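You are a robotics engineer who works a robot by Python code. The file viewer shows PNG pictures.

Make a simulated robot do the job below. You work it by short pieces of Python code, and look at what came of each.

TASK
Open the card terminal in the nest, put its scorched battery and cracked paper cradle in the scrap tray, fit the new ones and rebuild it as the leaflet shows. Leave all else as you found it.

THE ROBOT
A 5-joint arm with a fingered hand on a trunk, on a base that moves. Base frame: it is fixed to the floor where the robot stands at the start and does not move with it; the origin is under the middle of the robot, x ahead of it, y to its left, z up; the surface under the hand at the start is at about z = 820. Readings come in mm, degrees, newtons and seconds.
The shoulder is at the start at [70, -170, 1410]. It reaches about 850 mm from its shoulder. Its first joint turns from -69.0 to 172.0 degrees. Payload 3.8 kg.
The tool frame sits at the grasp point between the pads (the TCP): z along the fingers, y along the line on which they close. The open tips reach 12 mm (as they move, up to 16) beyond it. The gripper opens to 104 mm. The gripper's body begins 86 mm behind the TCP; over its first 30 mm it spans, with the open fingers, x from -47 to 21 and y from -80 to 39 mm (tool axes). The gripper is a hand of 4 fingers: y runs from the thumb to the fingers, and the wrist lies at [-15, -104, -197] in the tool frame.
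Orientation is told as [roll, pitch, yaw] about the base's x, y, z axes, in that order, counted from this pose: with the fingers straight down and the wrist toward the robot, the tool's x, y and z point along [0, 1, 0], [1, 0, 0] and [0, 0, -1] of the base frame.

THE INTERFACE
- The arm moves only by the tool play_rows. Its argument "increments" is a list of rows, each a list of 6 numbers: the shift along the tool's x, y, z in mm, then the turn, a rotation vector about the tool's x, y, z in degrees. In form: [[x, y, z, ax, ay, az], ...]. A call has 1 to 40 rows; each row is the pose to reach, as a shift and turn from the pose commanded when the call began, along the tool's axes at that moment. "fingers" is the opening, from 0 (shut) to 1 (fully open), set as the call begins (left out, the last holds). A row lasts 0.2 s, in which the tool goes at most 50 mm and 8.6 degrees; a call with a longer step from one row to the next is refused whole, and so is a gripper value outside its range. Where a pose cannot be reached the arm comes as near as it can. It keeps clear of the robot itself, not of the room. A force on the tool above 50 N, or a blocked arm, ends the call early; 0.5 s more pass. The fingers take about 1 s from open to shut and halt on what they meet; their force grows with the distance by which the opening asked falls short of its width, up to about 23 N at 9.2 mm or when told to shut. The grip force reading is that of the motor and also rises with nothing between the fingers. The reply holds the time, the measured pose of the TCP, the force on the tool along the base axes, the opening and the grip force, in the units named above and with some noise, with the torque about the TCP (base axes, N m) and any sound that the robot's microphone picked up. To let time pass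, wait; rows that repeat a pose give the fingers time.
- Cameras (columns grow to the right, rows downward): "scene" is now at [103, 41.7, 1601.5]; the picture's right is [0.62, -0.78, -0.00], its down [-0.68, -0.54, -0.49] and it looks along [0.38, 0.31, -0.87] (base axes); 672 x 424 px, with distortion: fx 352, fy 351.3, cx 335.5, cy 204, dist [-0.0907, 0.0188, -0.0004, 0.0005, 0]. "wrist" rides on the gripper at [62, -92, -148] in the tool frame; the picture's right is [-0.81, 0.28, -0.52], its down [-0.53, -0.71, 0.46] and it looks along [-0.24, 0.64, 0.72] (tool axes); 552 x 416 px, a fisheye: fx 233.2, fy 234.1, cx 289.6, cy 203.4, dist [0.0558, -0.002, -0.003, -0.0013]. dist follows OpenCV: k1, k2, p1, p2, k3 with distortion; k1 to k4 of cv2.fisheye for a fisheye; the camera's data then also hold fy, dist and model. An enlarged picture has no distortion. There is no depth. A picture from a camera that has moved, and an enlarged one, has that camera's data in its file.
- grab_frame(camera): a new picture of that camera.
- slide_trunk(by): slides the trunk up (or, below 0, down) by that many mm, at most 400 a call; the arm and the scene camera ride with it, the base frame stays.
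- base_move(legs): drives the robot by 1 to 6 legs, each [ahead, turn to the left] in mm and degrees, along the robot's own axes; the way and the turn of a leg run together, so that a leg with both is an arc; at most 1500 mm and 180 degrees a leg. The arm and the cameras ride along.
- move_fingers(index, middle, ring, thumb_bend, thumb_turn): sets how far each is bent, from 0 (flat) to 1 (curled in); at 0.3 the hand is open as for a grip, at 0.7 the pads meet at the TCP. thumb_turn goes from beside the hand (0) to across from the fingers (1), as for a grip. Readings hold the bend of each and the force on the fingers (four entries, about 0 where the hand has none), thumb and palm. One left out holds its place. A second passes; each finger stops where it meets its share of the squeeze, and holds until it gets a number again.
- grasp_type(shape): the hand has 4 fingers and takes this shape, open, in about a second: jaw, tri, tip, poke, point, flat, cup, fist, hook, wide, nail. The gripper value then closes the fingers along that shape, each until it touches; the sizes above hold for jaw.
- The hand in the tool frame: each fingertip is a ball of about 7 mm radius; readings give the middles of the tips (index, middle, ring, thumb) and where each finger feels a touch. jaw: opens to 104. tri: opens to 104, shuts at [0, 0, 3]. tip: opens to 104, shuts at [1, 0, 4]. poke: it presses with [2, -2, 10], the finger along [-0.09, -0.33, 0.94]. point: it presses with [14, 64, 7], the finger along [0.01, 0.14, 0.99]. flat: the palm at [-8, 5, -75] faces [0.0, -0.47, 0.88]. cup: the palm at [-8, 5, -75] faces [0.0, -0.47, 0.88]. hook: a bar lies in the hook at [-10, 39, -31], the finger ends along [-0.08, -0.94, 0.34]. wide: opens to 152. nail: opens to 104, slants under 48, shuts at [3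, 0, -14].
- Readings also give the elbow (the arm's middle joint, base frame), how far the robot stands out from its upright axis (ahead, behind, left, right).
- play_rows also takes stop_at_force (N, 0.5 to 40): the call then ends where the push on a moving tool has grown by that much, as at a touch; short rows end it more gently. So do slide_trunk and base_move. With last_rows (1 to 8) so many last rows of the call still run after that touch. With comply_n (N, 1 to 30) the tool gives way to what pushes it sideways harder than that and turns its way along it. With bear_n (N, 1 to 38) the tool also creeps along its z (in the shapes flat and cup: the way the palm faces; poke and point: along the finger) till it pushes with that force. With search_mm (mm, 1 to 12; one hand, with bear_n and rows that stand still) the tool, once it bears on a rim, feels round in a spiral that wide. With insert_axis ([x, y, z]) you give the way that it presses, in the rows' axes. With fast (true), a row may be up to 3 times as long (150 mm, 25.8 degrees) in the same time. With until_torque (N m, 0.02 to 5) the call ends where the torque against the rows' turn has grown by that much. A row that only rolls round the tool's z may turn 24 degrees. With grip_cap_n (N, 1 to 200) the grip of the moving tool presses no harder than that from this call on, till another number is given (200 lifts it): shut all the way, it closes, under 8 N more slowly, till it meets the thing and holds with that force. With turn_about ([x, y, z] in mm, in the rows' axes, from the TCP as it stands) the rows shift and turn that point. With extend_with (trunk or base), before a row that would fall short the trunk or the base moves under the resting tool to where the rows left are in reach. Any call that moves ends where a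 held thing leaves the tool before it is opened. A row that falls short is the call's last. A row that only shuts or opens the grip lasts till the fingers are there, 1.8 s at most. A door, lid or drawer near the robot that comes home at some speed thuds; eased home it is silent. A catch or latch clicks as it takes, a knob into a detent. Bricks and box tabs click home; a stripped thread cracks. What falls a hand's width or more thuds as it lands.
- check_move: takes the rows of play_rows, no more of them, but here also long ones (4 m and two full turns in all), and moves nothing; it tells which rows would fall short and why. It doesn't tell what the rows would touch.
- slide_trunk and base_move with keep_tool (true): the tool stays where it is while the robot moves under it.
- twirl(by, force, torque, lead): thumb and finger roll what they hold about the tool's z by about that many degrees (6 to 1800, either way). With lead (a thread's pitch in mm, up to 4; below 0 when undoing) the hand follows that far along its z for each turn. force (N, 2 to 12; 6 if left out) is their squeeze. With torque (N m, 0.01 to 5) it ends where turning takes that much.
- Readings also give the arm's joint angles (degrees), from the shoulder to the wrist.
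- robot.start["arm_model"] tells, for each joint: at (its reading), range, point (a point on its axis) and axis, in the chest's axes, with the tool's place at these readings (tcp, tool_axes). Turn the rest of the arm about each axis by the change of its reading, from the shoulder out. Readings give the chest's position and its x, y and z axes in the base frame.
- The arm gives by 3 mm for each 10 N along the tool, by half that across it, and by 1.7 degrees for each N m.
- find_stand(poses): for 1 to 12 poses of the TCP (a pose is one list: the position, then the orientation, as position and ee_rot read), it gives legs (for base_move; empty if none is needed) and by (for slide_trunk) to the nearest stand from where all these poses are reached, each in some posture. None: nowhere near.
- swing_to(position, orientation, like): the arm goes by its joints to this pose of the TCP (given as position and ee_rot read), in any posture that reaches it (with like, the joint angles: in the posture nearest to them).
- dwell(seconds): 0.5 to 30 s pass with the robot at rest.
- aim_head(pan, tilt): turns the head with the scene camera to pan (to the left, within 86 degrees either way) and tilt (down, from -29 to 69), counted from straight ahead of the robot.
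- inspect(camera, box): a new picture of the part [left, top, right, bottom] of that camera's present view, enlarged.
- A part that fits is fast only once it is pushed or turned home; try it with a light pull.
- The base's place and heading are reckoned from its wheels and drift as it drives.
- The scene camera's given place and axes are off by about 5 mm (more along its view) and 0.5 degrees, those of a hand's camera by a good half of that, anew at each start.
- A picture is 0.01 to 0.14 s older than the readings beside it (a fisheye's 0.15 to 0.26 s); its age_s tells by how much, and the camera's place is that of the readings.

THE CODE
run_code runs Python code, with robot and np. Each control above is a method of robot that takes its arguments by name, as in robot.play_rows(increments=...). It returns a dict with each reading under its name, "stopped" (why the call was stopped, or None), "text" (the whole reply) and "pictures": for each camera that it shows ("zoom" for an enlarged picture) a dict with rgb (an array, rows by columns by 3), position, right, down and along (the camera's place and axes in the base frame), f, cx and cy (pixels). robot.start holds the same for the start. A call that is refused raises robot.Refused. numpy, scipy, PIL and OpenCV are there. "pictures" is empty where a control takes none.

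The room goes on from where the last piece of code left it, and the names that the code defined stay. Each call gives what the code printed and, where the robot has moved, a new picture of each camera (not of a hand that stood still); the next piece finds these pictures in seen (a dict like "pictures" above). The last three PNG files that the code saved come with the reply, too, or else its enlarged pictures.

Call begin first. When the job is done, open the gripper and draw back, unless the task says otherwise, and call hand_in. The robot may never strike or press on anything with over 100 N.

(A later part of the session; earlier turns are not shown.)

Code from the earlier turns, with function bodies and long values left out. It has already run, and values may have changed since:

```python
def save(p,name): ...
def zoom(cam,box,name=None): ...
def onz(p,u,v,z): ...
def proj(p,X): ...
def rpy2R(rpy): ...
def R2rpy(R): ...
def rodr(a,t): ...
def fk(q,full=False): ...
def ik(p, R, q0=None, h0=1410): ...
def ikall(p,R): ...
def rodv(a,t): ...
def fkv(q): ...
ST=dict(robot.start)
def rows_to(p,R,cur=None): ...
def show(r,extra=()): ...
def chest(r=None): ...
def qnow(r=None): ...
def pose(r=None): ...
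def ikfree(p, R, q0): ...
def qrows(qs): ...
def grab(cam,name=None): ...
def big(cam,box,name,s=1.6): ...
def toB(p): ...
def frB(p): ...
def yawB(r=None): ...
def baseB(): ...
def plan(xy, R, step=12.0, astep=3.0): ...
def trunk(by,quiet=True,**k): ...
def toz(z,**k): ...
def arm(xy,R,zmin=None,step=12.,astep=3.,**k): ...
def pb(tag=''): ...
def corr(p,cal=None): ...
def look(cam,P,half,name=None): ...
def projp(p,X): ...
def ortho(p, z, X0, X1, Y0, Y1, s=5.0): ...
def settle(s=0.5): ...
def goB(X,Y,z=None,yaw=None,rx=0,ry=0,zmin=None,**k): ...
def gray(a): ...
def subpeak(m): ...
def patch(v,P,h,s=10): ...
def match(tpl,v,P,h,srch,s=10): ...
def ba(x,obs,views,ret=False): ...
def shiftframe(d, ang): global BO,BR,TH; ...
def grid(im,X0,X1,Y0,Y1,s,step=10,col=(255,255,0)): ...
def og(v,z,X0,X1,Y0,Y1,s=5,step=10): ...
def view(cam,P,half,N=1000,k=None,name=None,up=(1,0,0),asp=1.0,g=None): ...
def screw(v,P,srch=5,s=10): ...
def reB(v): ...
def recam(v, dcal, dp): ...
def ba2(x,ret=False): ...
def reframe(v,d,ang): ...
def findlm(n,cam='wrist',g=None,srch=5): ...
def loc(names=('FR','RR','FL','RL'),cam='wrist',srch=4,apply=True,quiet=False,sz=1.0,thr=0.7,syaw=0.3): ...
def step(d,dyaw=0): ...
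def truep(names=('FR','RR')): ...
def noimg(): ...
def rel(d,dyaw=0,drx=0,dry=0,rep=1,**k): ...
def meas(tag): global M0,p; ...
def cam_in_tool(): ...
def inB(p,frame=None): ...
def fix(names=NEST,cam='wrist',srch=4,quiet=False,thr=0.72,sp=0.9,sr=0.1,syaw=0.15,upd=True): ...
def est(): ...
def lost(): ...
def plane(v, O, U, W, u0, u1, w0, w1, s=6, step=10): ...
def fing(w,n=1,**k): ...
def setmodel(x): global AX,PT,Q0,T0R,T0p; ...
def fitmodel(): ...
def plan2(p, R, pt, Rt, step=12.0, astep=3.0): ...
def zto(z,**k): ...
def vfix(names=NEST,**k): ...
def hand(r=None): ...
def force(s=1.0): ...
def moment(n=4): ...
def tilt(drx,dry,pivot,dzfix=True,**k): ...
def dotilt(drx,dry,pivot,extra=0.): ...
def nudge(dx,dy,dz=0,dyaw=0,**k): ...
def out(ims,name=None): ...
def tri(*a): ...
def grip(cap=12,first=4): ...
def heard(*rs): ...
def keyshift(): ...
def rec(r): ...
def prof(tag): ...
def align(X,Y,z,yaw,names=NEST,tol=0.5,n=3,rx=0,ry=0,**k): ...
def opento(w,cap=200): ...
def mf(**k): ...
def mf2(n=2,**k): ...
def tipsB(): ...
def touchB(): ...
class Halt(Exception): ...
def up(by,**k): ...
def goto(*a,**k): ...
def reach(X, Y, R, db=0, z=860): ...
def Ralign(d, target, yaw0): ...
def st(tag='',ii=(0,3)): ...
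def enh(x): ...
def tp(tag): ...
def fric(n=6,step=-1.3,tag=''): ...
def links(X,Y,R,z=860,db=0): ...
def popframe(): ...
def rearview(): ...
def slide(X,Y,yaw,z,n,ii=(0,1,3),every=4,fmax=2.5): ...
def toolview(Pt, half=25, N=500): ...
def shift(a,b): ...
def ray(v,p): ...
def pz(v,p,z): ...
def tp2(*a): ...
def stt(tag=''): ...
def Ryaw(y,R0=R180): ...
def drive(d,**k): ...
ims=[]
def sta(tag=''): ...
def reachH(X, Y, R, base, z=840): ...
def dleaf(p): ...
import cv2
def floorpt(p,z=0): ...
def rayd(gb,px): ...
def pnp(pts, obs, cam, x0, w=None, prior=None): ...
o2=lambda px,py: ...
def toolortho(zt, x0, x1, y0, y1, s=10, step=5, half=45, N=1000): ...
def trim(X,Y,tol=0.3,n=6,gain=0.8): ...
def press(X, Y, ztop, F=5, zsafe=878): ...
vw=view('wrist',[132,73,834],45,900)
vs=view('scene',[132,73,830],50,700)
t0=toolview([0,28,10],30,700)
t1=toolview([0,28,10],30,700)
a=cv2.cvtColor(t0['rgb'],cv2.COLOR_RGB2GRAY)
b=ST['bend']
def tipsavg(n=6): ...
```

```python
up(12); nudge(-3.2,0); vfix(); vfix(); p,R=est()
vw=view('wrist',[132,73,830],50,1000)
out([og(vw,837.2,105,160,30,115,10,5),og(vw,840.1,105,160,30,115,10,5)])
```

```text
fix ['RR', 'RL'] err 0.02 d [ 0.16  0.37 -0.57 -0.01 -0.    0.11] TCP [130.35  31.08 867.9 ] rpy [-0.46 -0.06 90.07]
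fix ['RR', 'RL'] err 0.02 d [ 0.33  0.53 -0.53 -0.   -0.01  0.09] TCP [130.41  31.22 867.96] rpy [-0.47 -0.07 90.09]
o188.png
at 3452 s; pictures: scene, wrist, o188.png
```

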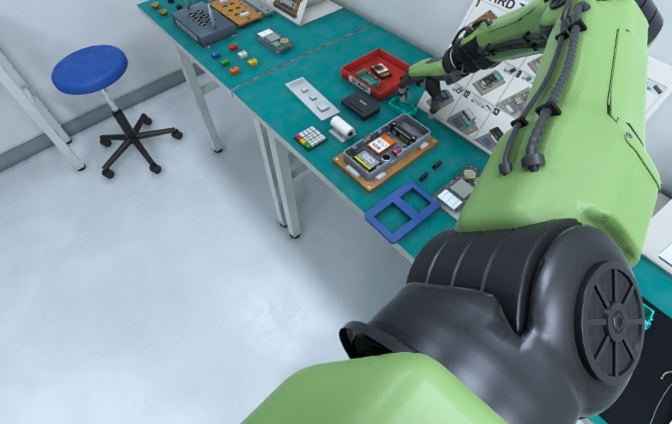

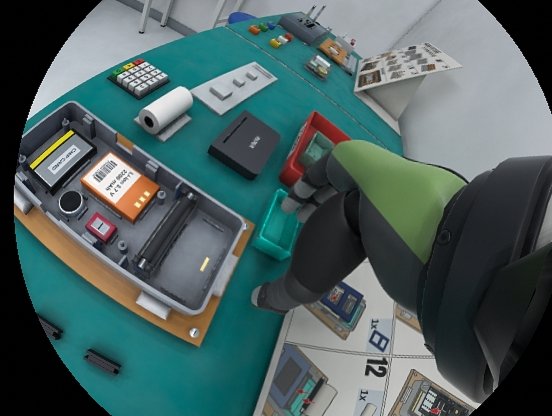

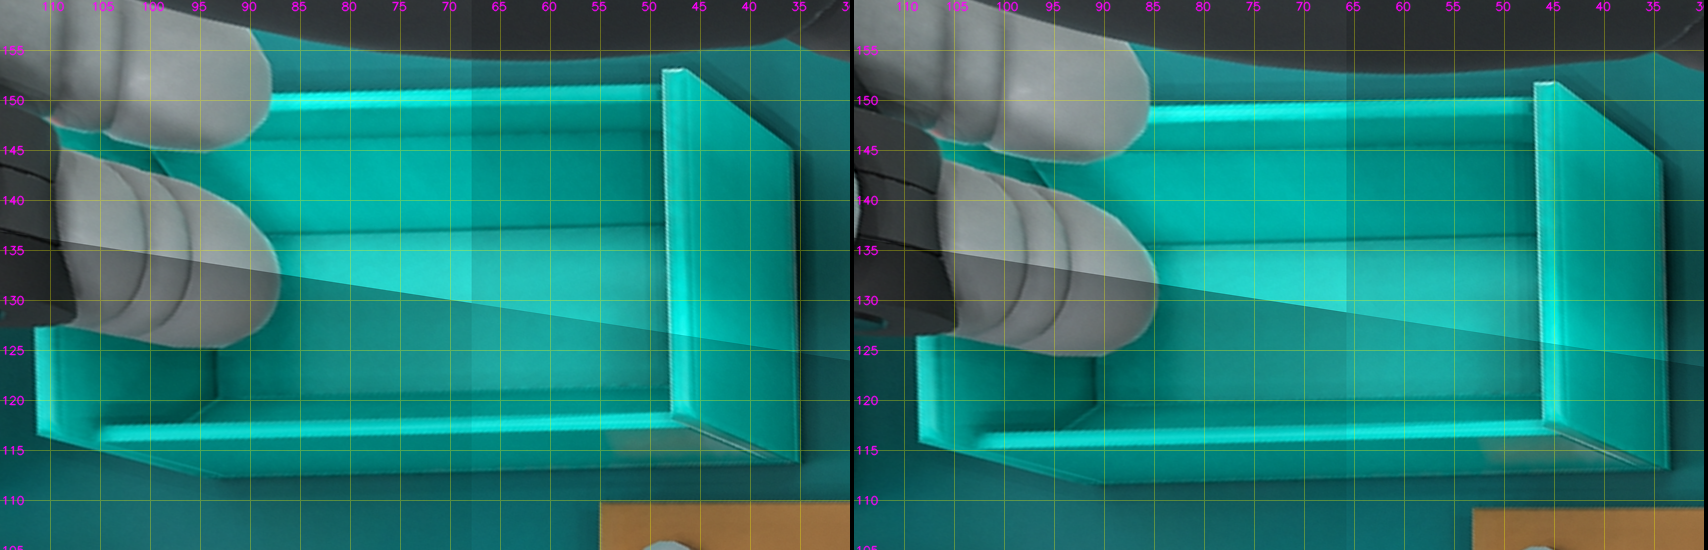

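```python
nudge(0.8,2.3,0,1.0); zto(851,stop_at_force=3); vfix(); trim(132.0,33.6,tol=0.5); zto(843,stop_at_force=2); sta('843')
for i in range(4):
    r=up(-1.5,stop_at_force=2); sta('d%d'%i)
    if r['stopped'] or force(0.6)[2]>0.9: break
vfix(); up(0.6); sta('in')
mf(index=0.445,middle=0.415); sta('half'); mf(index=0.465,middle=0.395); sta('full')
vw=view('wrist',[132,73,830],45,900); vs=view('scene',[132,73,830],50,700)
out([vw['rgb'],vs['rgb']])
```

```text
fix ['RR', 'RL'] err 0.02 d [-0.42  0.46 -0.69 -0.    0.02  0.08] TCP [131.21  33.93 851.39] rpy [-0.41 -0.12 91.11]
trim [132.28  33.11 850.79] [-0.37 -0.18 91.1 ] steps 2
843 tcp [132.3  33.1 843. ] F [-0.2  -0.21  0.25] ff [0.0, 0.0, 0.0, 0.0, 0.0, 0.0] tips [[125.3, 74.7, 838.8], [142.5, 75.1, 839.6]] touch []
d0 tcp [132.3  33.1 841.5] F [0.06 0.21 0.3 ] ff [0.0, 0.1, 0.1, 0.1, 0.0, 0.0] tips [[125.3, 74.7, 837.3], [142.5, 75.1, 838.1]] touch []
d1 tcp [132.3  33.1 840. ] F [-0.01  0.21  0.01] ff [0.1, 0.0, 0.0, 0.0, 0.0, 0.0] tips [[125.3, 74.7, 835.8], [142.5, 75.1, 836.6]] touch []
d2 tcp [132.3  33.1 838.5] F [-0.3  -0.17  0.09] ff [0.1, 0.2, 0.1, 0.0, 0.0, 0.1] tips [[125.3, 74.7, 834.3], [142.5, 75.1, 835.1]] touch []
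t 3465.2 pos [664.3, 230.1, 839.0] rot [-0.5, -0.1, 98.4] F [0.5, -0.4, 0.9] w 70.4 h 1169.0 q [-53.4, 104.4, 59.6, 28.2, 106.5] stop the force on the tool changed by as much as was asked; the commanded pose is now the measured one
d3 tcp [132.3  33.1 837.8] F [ 0.49 -0.19  1.47] ff [1.5, 1.3, 0.1, 0.0, 0.0, 0.1] tips [[125.1, 74.0, 834.8], [142.5, 75.1, 834.4]] touch [[121.8, 78.1, 826.3], [147.6, 75.0, 826.9], None, None]
fix ['RR'] err 0.01 d [ 0.31  0.79  0.1   0.03 -0.01  0.01] TCP [131.82  33.98 839.28] rpy [-0.47 -0.12 91.1 ]
in tcp [131.8  34.  839.9] F [ 0.19 -0.25  1.15] ff [1.8, 0.8, 0.0, 0.1, 0.0, 0.0] tips [[124.8, 74.0, 836.3], [142.6, 77.7, 835.8]] touch [[119.6, 79.4, 832.8], [144.9, 76.0, 827.1], None, None]
half tcp [131.8  34.  839.9] F [-0.02 -0.16  0.15] ff [0.0, 0.1, 0.0, 0.1, 0.0, 0.0] tips [[125.9, 74.4, 835.9], [142.5, 79.5, 836.4]] touch []
full tcp [131.8  34.  839.9] F [-0.27 -0.41 -0.03] ff [0.0, 0.1, 0.1, 0.0, 0.1, 0.1] tips [[125.6, 72.1, 835.2], [141.6, 81.6, 836.2]] touch []
o189.png
at 3471 s; pictures: scene, wrist, o189.png
```

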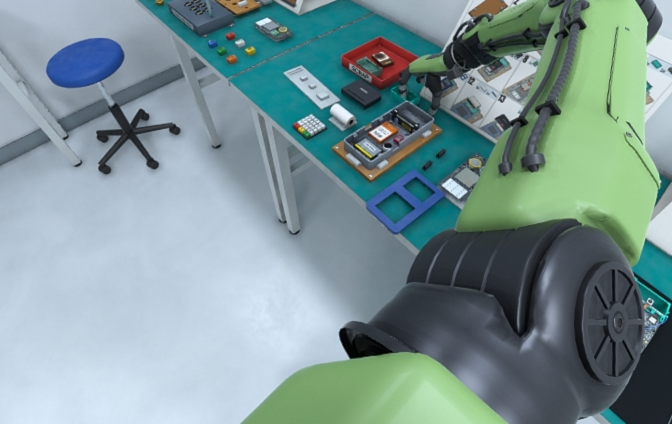

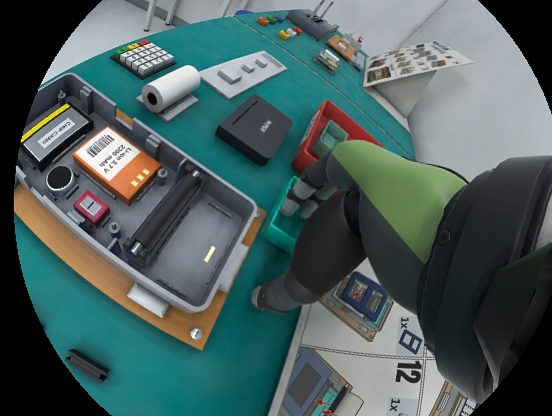

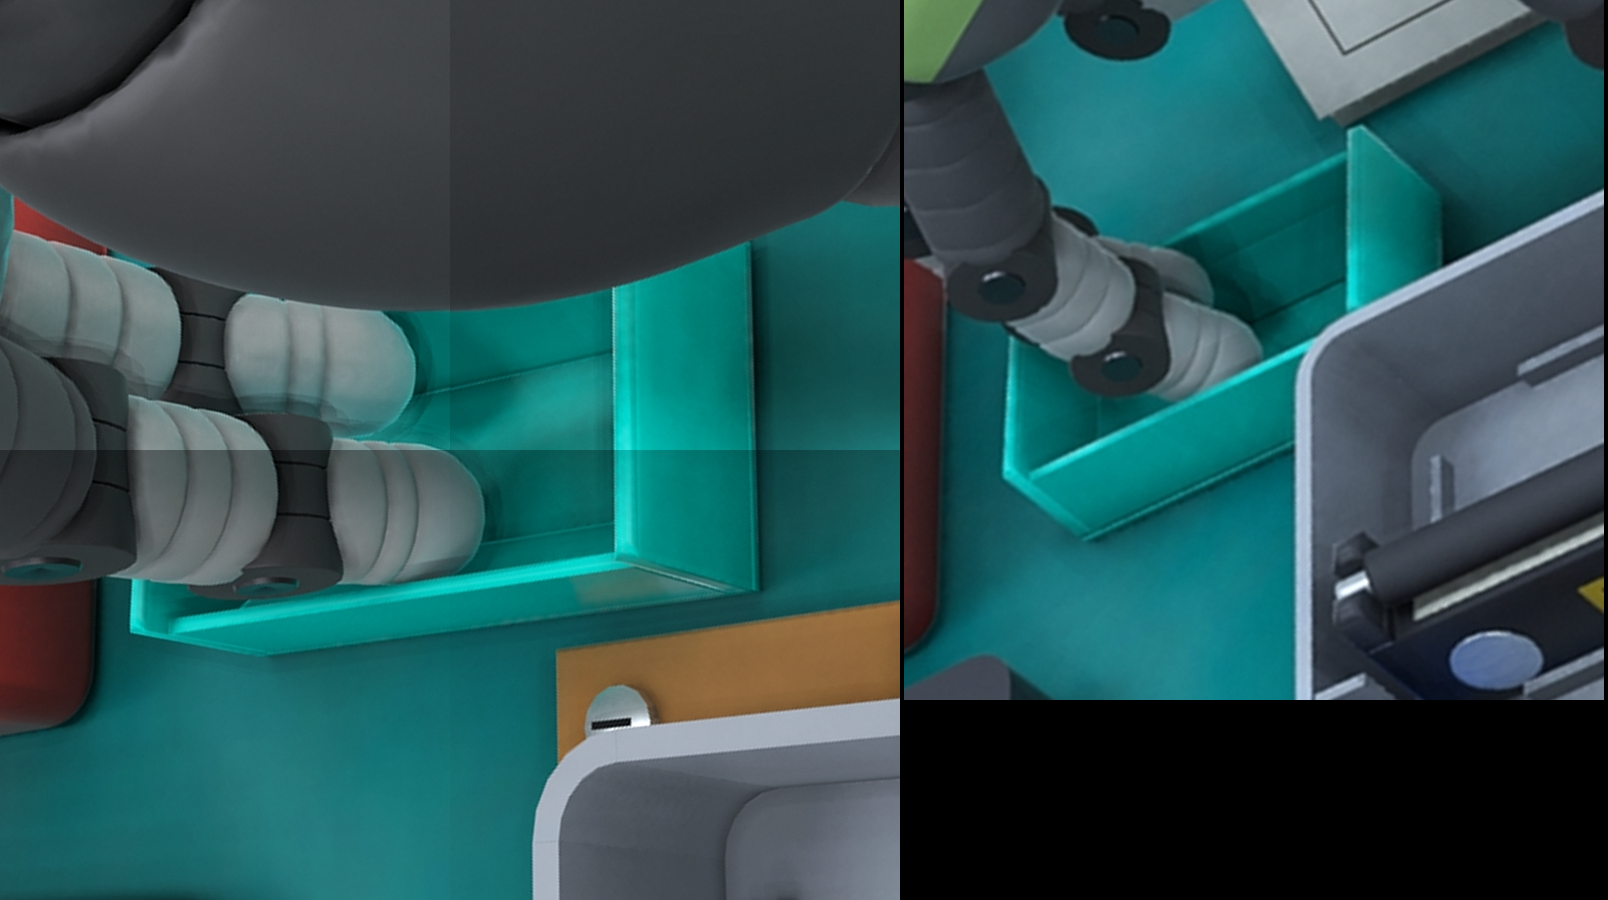

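```python
up(45); goto(100,35,890,65); vfix()
for tb,tt in ((0.9,1.0),(0.3,0.0),(0.0,0.0)):
    mf(thumb_bend=tb,thumb_turn=tt); settle(); print(tb,tt,ST['bend'],ST['fingertips'])
    vs=view('scene',est()[0]+[0,0,40],110,600); 
    if tb==0.9: ims=[]
    ims.append(vs['rgb'])
out(ims)
```

```text
fix ['RR', 'RL'] err 0.02 d [ 1.26  0.38 -0.63  0.02 -0.04 -0.03] TCP [ 99.92  35.22 888.26] rpy [ 0.11 -0.09 65.26]
0.9 1.0 [0.46, 0.39, 0.95, 0.89, 1.0] [[5.5, 38.2, 4.7], [-10.7, 47.4, 3.9], [-24.9, -7.3, -55.6], [7.5, 26.2, -18.0]]
0.3 0.0 [0.46, 0.39, 0.95, 0.21, 0.65] [[5.5, 38.2, 4.7], [-10.7, 47.4, 3.9], [-24.9, -7.3, -55.6], [50.0, -60.3, -8.1]]
0.0 0.0 [0.46, 0.39, 0.95, 0.0, 0.28] [[5.5, 38.2, 4.7], [-10.7, 47.4, 3.9], [-24.9, -7.3, -55.6], [94.0, -61.9, -55.7]]
o190.png
at 3482 s; pictures: scene, wrist, o190.png
```

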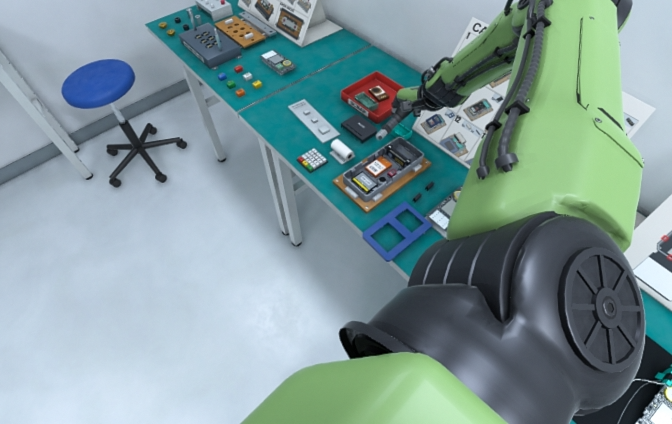

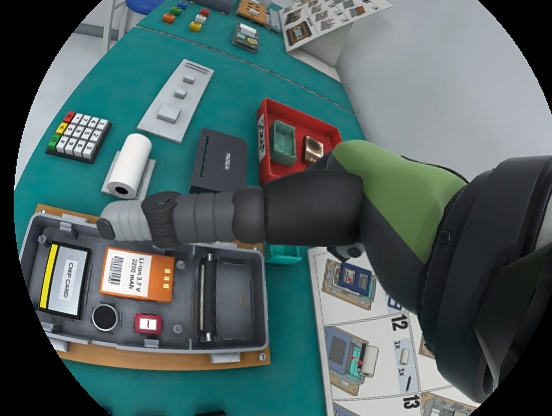

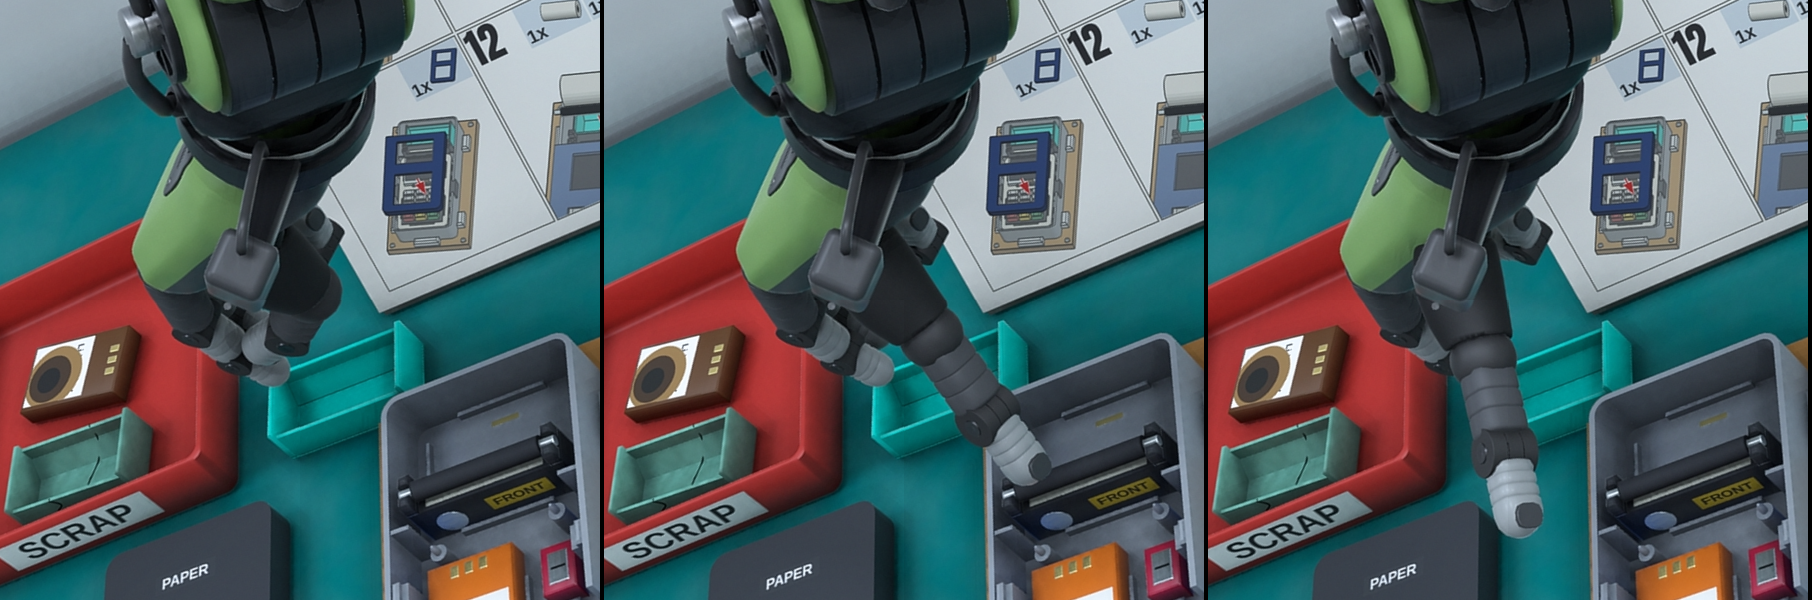

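```python
mf(thumb_bend=0,thumb_turn=0); settle(1); print(ST['bend'],ST['fingertips']); noimg()
```

```text
[0.46, 0.39, 0.95, 0.0, 0.03] [[5.5, 38.2, 4.7], [-10.7, 47.4, 3.9], [-24.9, -7.3, -55.6], [106.8, -47.2, -90.3]]
at 3484 s; pictures: scene, wrist, a.png
```

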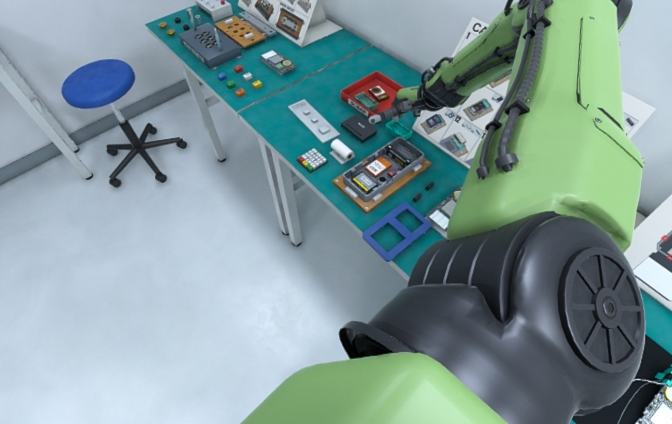

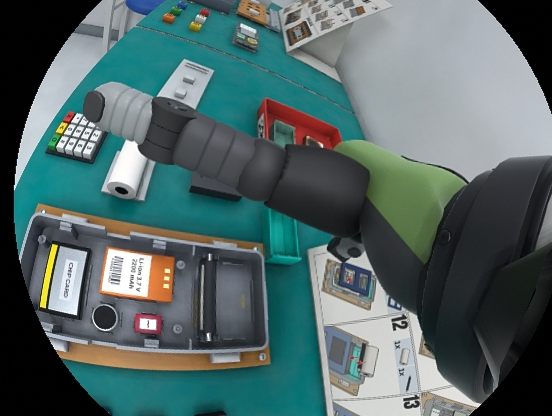

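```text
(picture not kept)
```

```python
goto(113,38,868,65); vfix(); vfix(); p,R=est()
vw=view('wrist',[132,66,830],50,1000)
out([og(vw,837.2,105,160,30,115,10,5),og(vw,840.1,105,160,30,115,10,5)])
```

```text
fix ['RR'] err 0.00 d [-0.09  0.09 -0.06  0.    0.    0.  ] TCP [111.83  37.78 870.07] rpy [-0.   -0.12 64.66]
fix ['RR'] err 0.00 d [-0.1  -0.   -0.04  0.    0.   -0.  ] TCP [111.86  37.67 869.97] rpy [-0.   -0.11 64.65]
o191.png
at 3487 s; pictures: scene, wrist, o191.png
```

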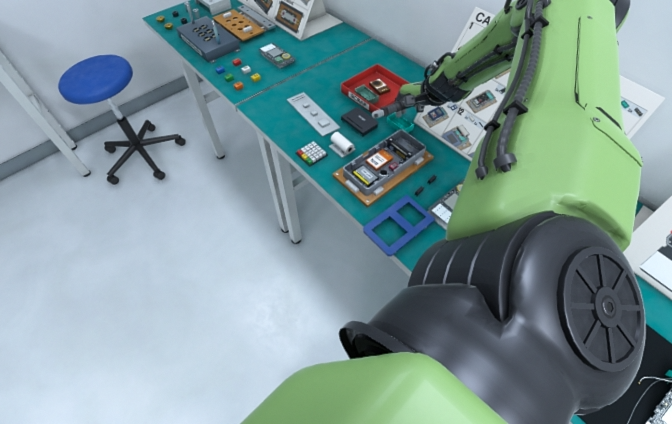

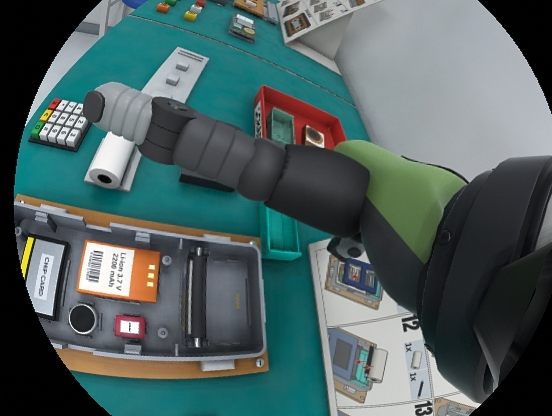

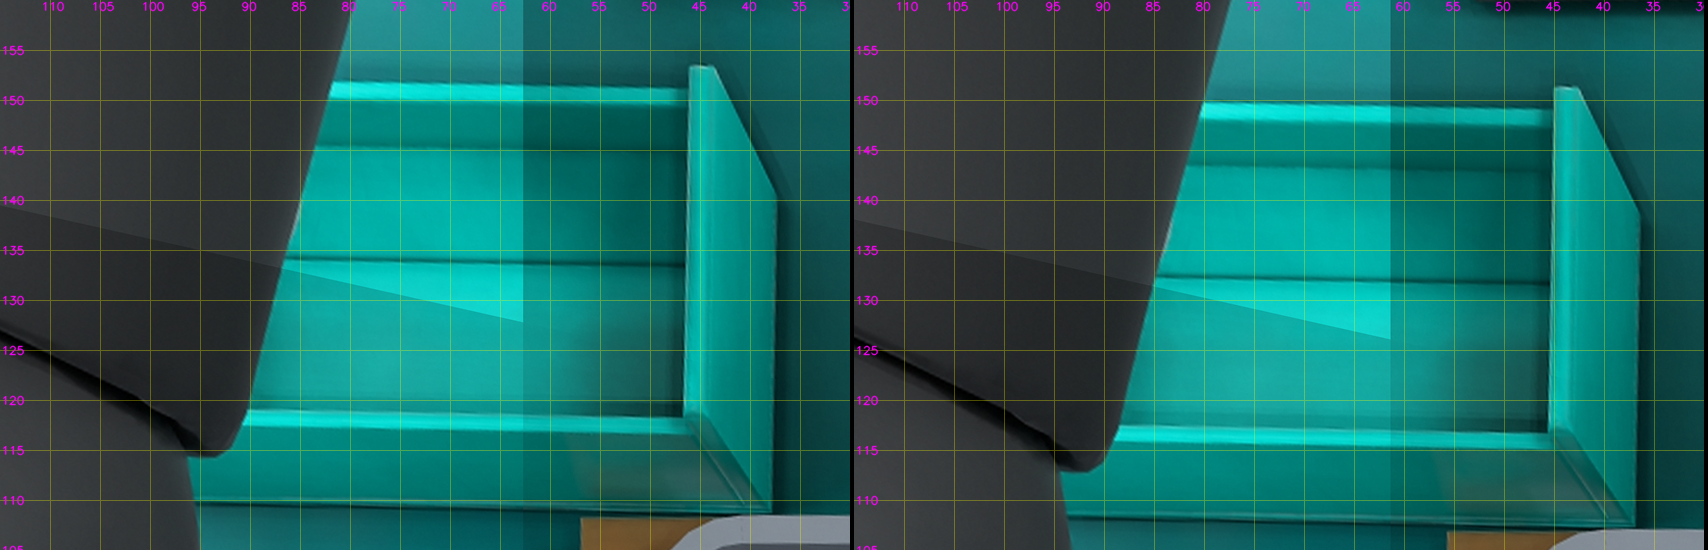

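```python
nudge(0.8,-0.5,0,-1.15); zto(852,stop_at_force=3); vfix(); trim(112.7,37.2,tol=0.5); zto(846,stop_at_force=2); sta('846')
for i in range(6):
    r=up(-1.3,stop_at_force=4); sta('d%d'%i)
    if r['stopped'] or force(0.6)[2]>3.5: break
vfix()
vw=view('wrist',[132,66,830],45,900); vs=view('scene',[132,73,830],50,700)
out([vw['rgb'],vs['rgb']])
```

```text
fix ['RR'] err 0.01 d [ 0.53  0.84  0.1   0.03 -0.02  0.04] TCP [113.51  37.69 851.34] rpy [ 0.02 -0.02 63.67]
trim [112.92  36.96 851.28] [ 0.11 -0.04 63.87] steps 1
846 tcp [112.9  37.  846. ] F [0.22 0.01 0.34] ff [0.1, 0.1, 0.0, 0.0, 0.0, 0.1] tips [[124.8, 73.7, 841.3], [143.4, 74.8, 842.1]] touch []
d0 tcp [112.9  37.  844.7] F [0.32 0.51 0.57] ff [0.6, 0.0, 0.0, 0.0, 0.0, 0.0] tips [[124.6, 74.0, 840.6], [143.4, 74.8, 840.8]] touch [[119.2, 73.4, 837.8], None, None, None]
d1 tcp [112.9  37.  843.4] F [0.5  0.49 1.9 ] ff [2.5, 2.1, 0.0, 0.1, 0.0, 0.0] tips [[125.6, 75.2, 839.7], [145.1, 74.6, 839.9]] touch [[118.1, 72.4, 837.3], [149.0, 76.1, 837.5], None, None]
d2 tcp [112.9  37.  842.1] F [-0.07  0.23  0.41] ff [3.9, 3.6, 0.1, 0.1, 0.1, 0.0] tips [[123.8, 71.6, 838.2], [143.3, 73.5, 838.6]] touch [[121.2, 73.3, 837.9], [151.0, 76.5, 838.7], None, None]
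d3 tcp [112.9  37.  840.8] F [0.06 0.31 0.66] ff [1.0, 1.0, 0.0, 0.1, 0.1, 0.1] tips [[122.9, 71.0, 836.8], [142.8, 81.9, 837.4]] touch [[117.8, 70.8, 836.7], [147.3, 77.9, 830.0], None, None]
d4 tcp [112.9  37.  839.5] F [-0.53 -0.3   2.19] ff [2.3, 3.2, 0.0, 0.0, 0.0, 0.0] tips [[123.8, 68.4, 835.5], [142.6, 78.7, 834.0]] touch [[118.7, 70.3, 835.2], [146.0, 78.8, 826.4], None, None]
t 3504.4 pos [645.0, 230.2, 840.2] rot [0.1, -0.9, 71.0] F [-0.3, -0.8, 1.9] w 144.3 h 1226.6 q [-62.8, 109.3, 73.1, -2.2, 135.2] stop the force on the tool changed by as much as was asked; the commanded pose is now the measured one
d5 tcp [112.9  37.  837.8] F [-0.19 -0.44  1.66] ff [2.5, 3.2, 0.0, 0.1, 0.0, 0.0] tips [[123.8, 68.4, 833.8], [142.6, 78.7, 832.3]] touch [[118.2, 70.9, 834.9], [147.9, 79.9, 827.2], None, None]
fix ['RR'] err 0.01 d [-0.78  1.1  -0.61  0.04  0.04  0.03] TCP [113.31  37.29 840.61] rpy [-0.13 -0.58 63.71]
o192.png
at 3506 s; pictures: scene, wrist, o192.png
```

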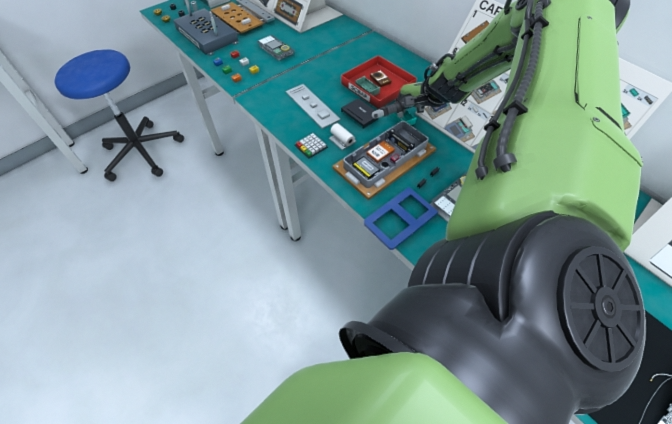

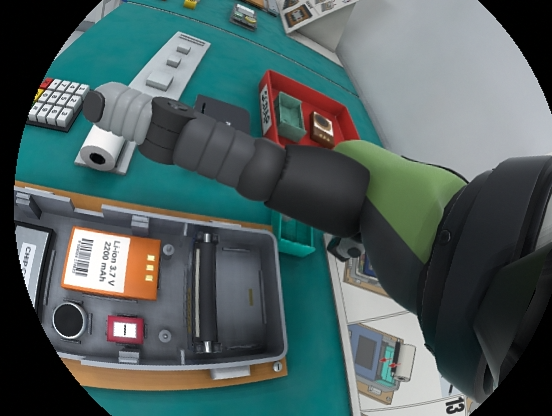

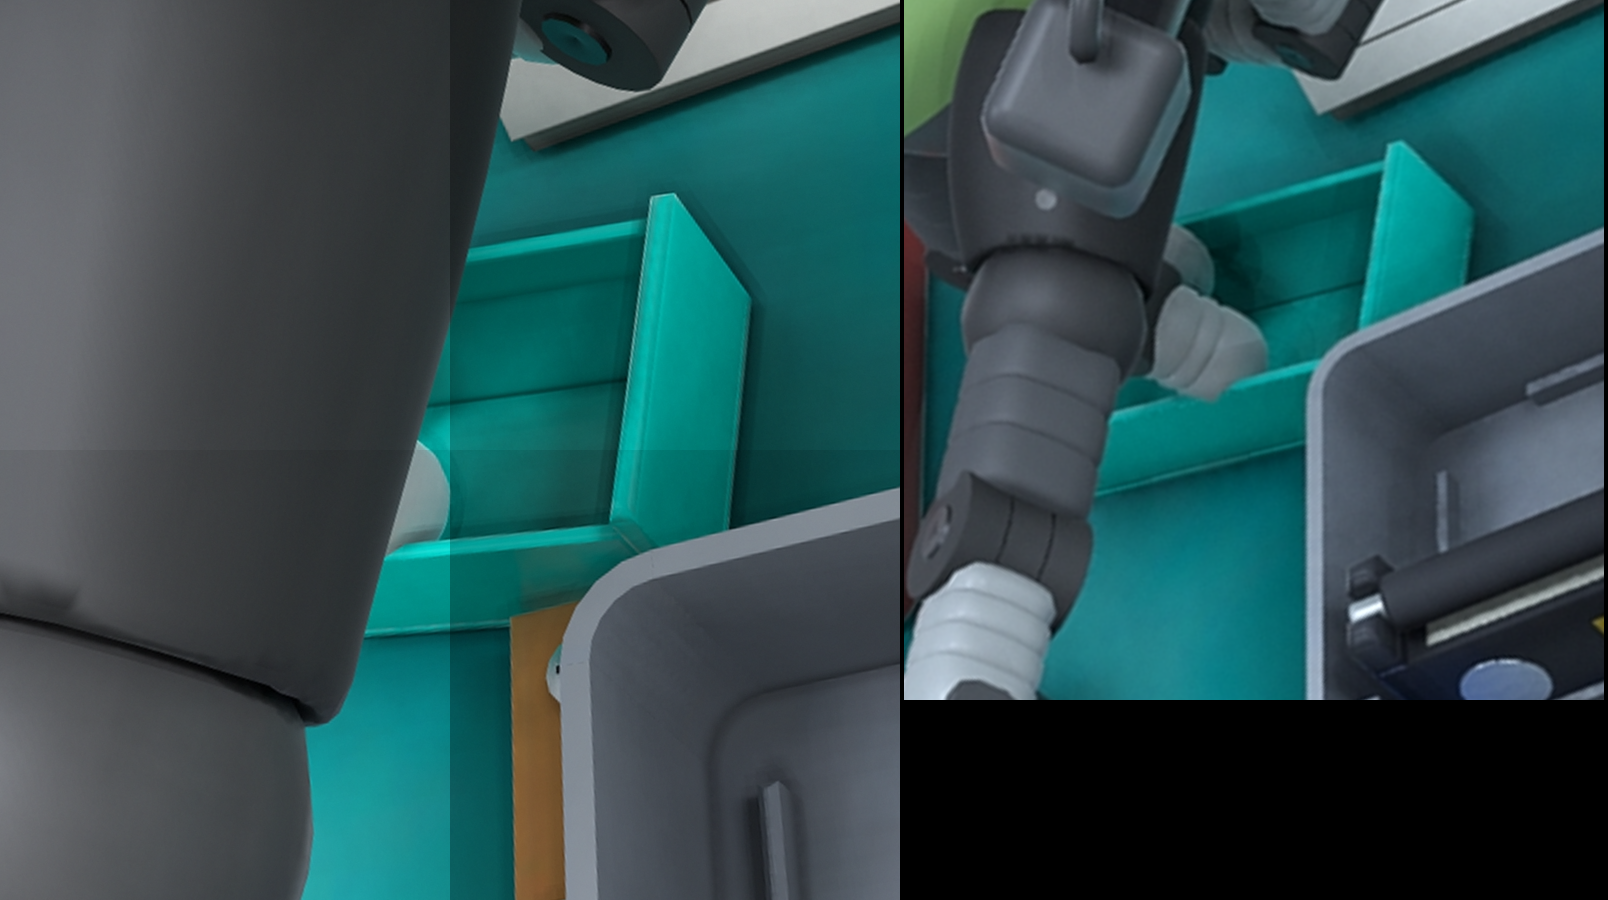

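```python
up(5); vfix(); sta('lift'); settle(3); sta('later'); print(ST['bend'],ST['fingertips'])
vw=view('wrist',[132,66,830],45,900); vs=view('scene',[132,73,830],50,700)
out([vw['rgb'],vs['rgb']])
```

```text
fix ['RR'] err 0.01 d [ 0.2   0.72 -0.03  0.02 -0.01  0.03] TCP [113.57  37.38 845.34] rpy [-0.18 -0.45 63.67]
lift tcp [113.6  37.4 845.3] F [ 0.61 -0.46 -0.04] ff [2.3, 1.9, 0.0, 0.0, 0.0, 0.1] tips [[124.7, 69.7, 841.3], [144.8, 79.3, 839.9]] touch [[118.7, 70.2, 842.1], [151.5, 80.2, 840.9], None, None]
later tcp [113.6  37.4 845.3] F [ 0.66 -0.47 -0.25] ff [2.5, 1.8, 0.0, 0.0, 0.0, 0.0] tips [[123.9, 69.9, 840.9], [144.8, 79.3, 839.9]] touch [[118.6, 71.5, 841.7], [152.6, 80.4, 840.7], None, None]
[0.49, 0.35, 0.95, 0.0, 0.03] [[5.2, 33.7, 4.7], [-9.4, 51.4, 5.9], [-24.9, -7.3, -55.6], [106.8, -47.2, -90.3]]
o193.png
at 3511 s; pictures: scene, wrist, o193.png
```

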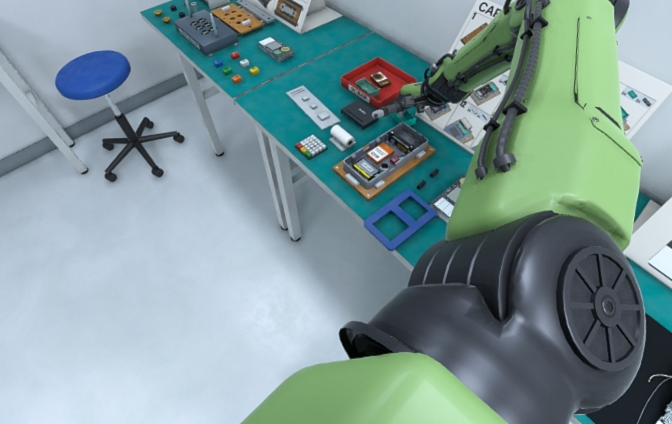

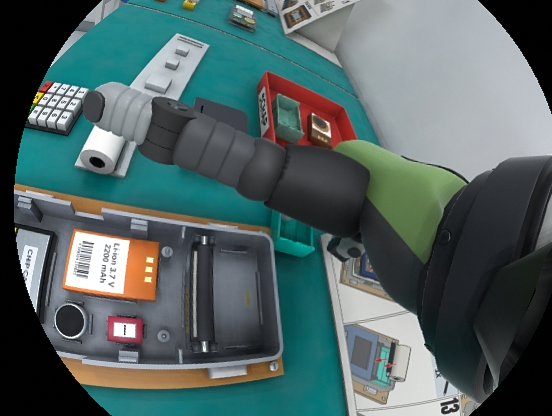

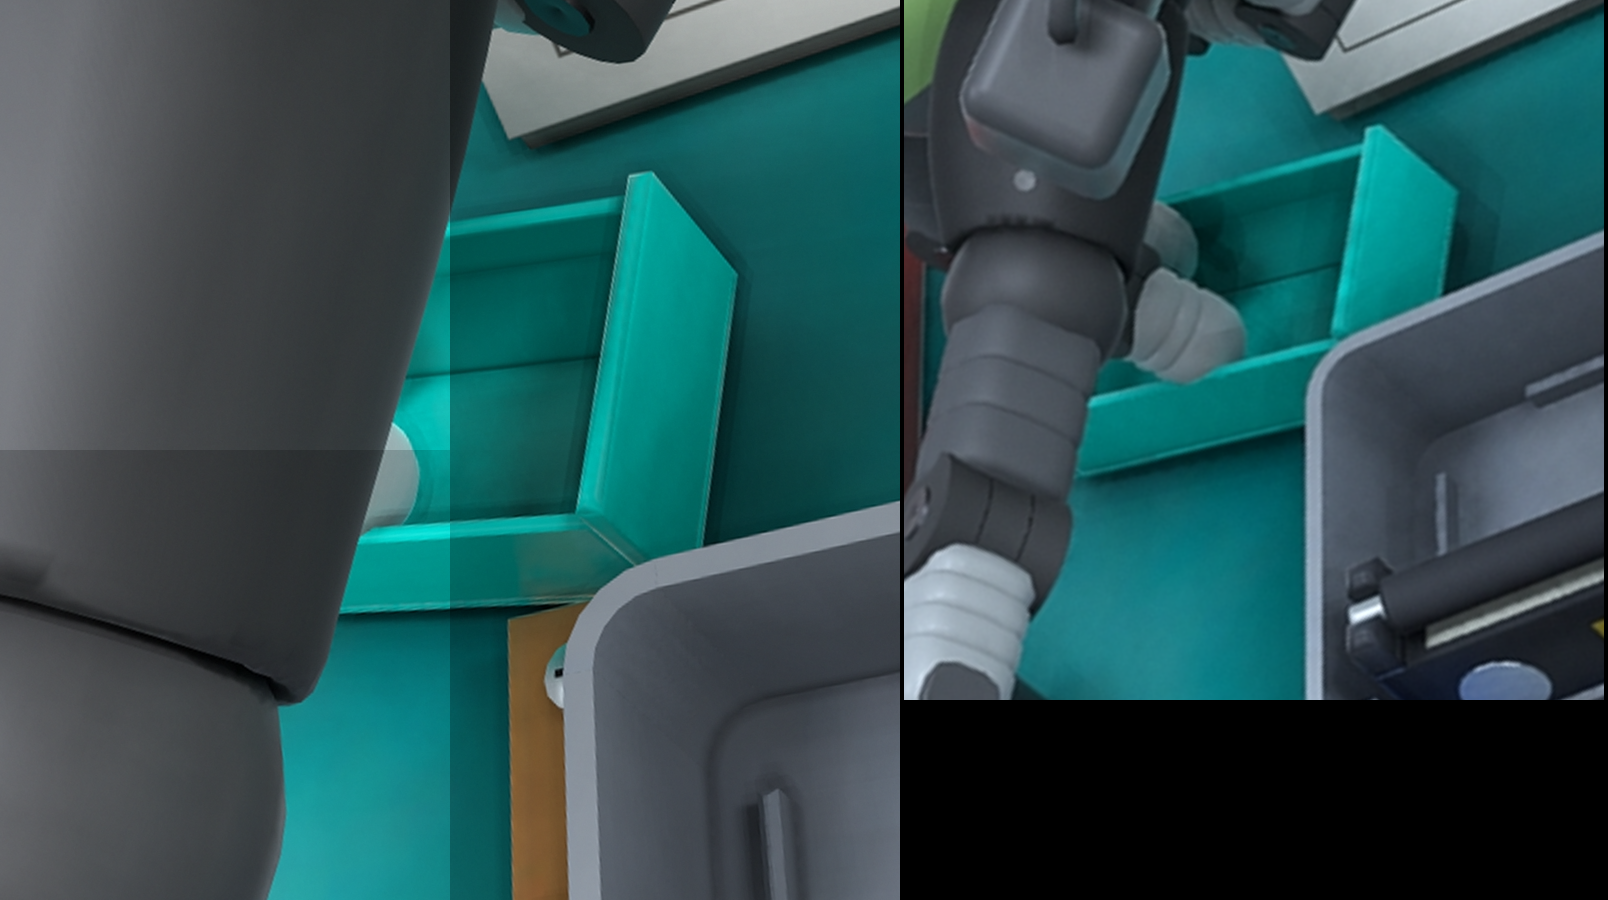

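```python
t0=toolview([0,18,10],30,700); settle(10); t1=toolview([0,18,10],30,700); sta('hold'); print(ST['bend'])
a=cv2.cvtColor(t0['rgb'],cv2.COLOR_RGB2GRAY); b=cv2.cvtColor(t1['rgb'],cv2.COLOR_RGB2GRAY)
out([t1['rgb'],np.dstack([a,b,b])])
```

```text
hold tcp [113.6  37.4 845.3] F [ 0.52 -0.4  -0.02] ff [2.3, 1.7, 0.0, 0.0, 0.1, 0.0] tips [[123.9, 69.9, 840.9], [145.6, 80.0, 840.8]] touch [[117.8, 71.6, 842.3], [152.9, 80.1, 841.5], None, None]
[0.49, 0.35, 0.95, 0.0, 0.03]
o194.png
at 3521 s; pictures: scene, wrist, o194.png
```

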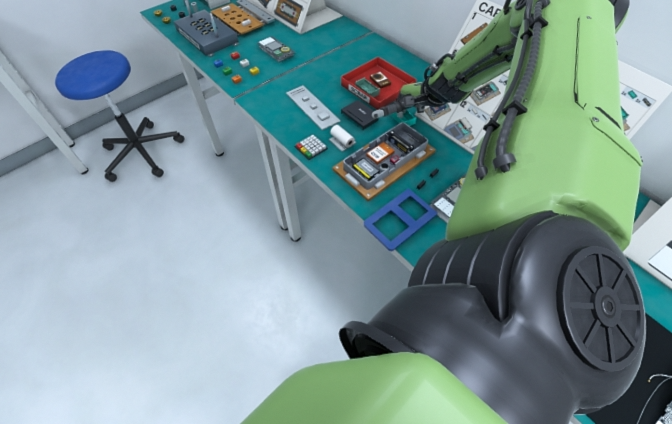

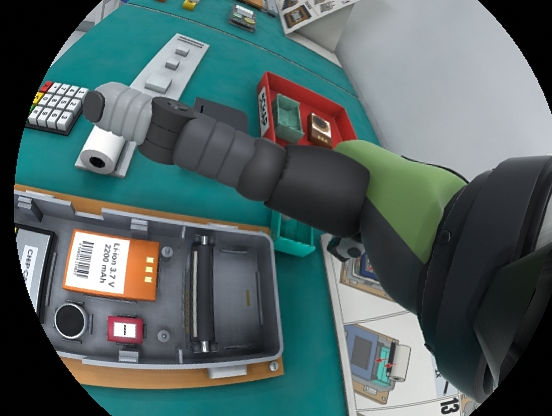

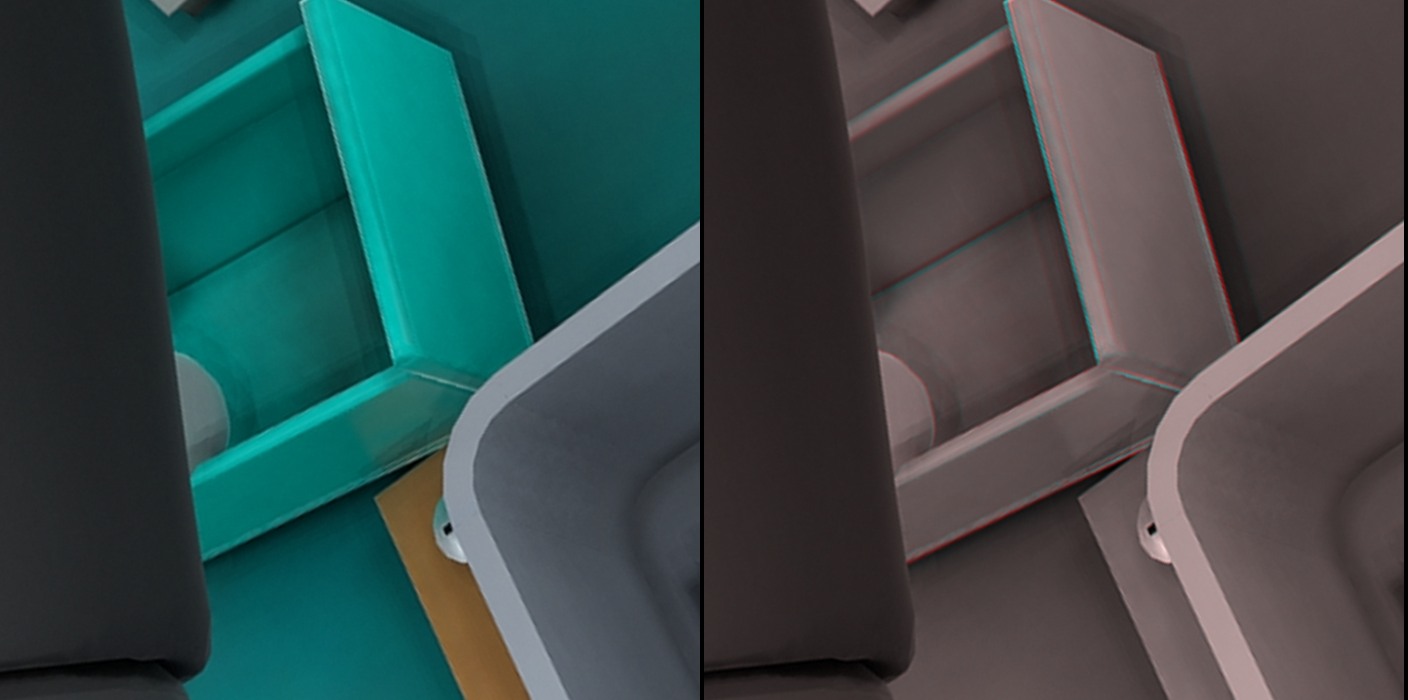

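```python
up(20); up(21); vfix(); sta('up'); p,R=est()
vw=view('wrist',[130,60,872],38,1100); vs=view('scene',[132,73,872],50,700)
out([vw['rgb'],vs['rgb']])
```

```text
fix ['RR', 'RL'] err 0.02 d [ 0.25  0.05 -1.    0.    0.01 -0.04] TCP [114.06  37.34 885.94] rpy [-0.15 -0.39 63.66]
up tcp [114.1  37.3 885.9] F [-0.04 -0.16  0.04] ff [1.5, 1.5, 0.1, 0.0, 0.0, 0.1] tips [[124.4, 69.9, 881.5], [146.1, 80.0, 881.3]] touch [[118.7, 71.4, 882.3], [152.5, 78.7, 880.3], None, None]
o195.png
at 3524 s; pictures: scene, wrist, o195.png
```

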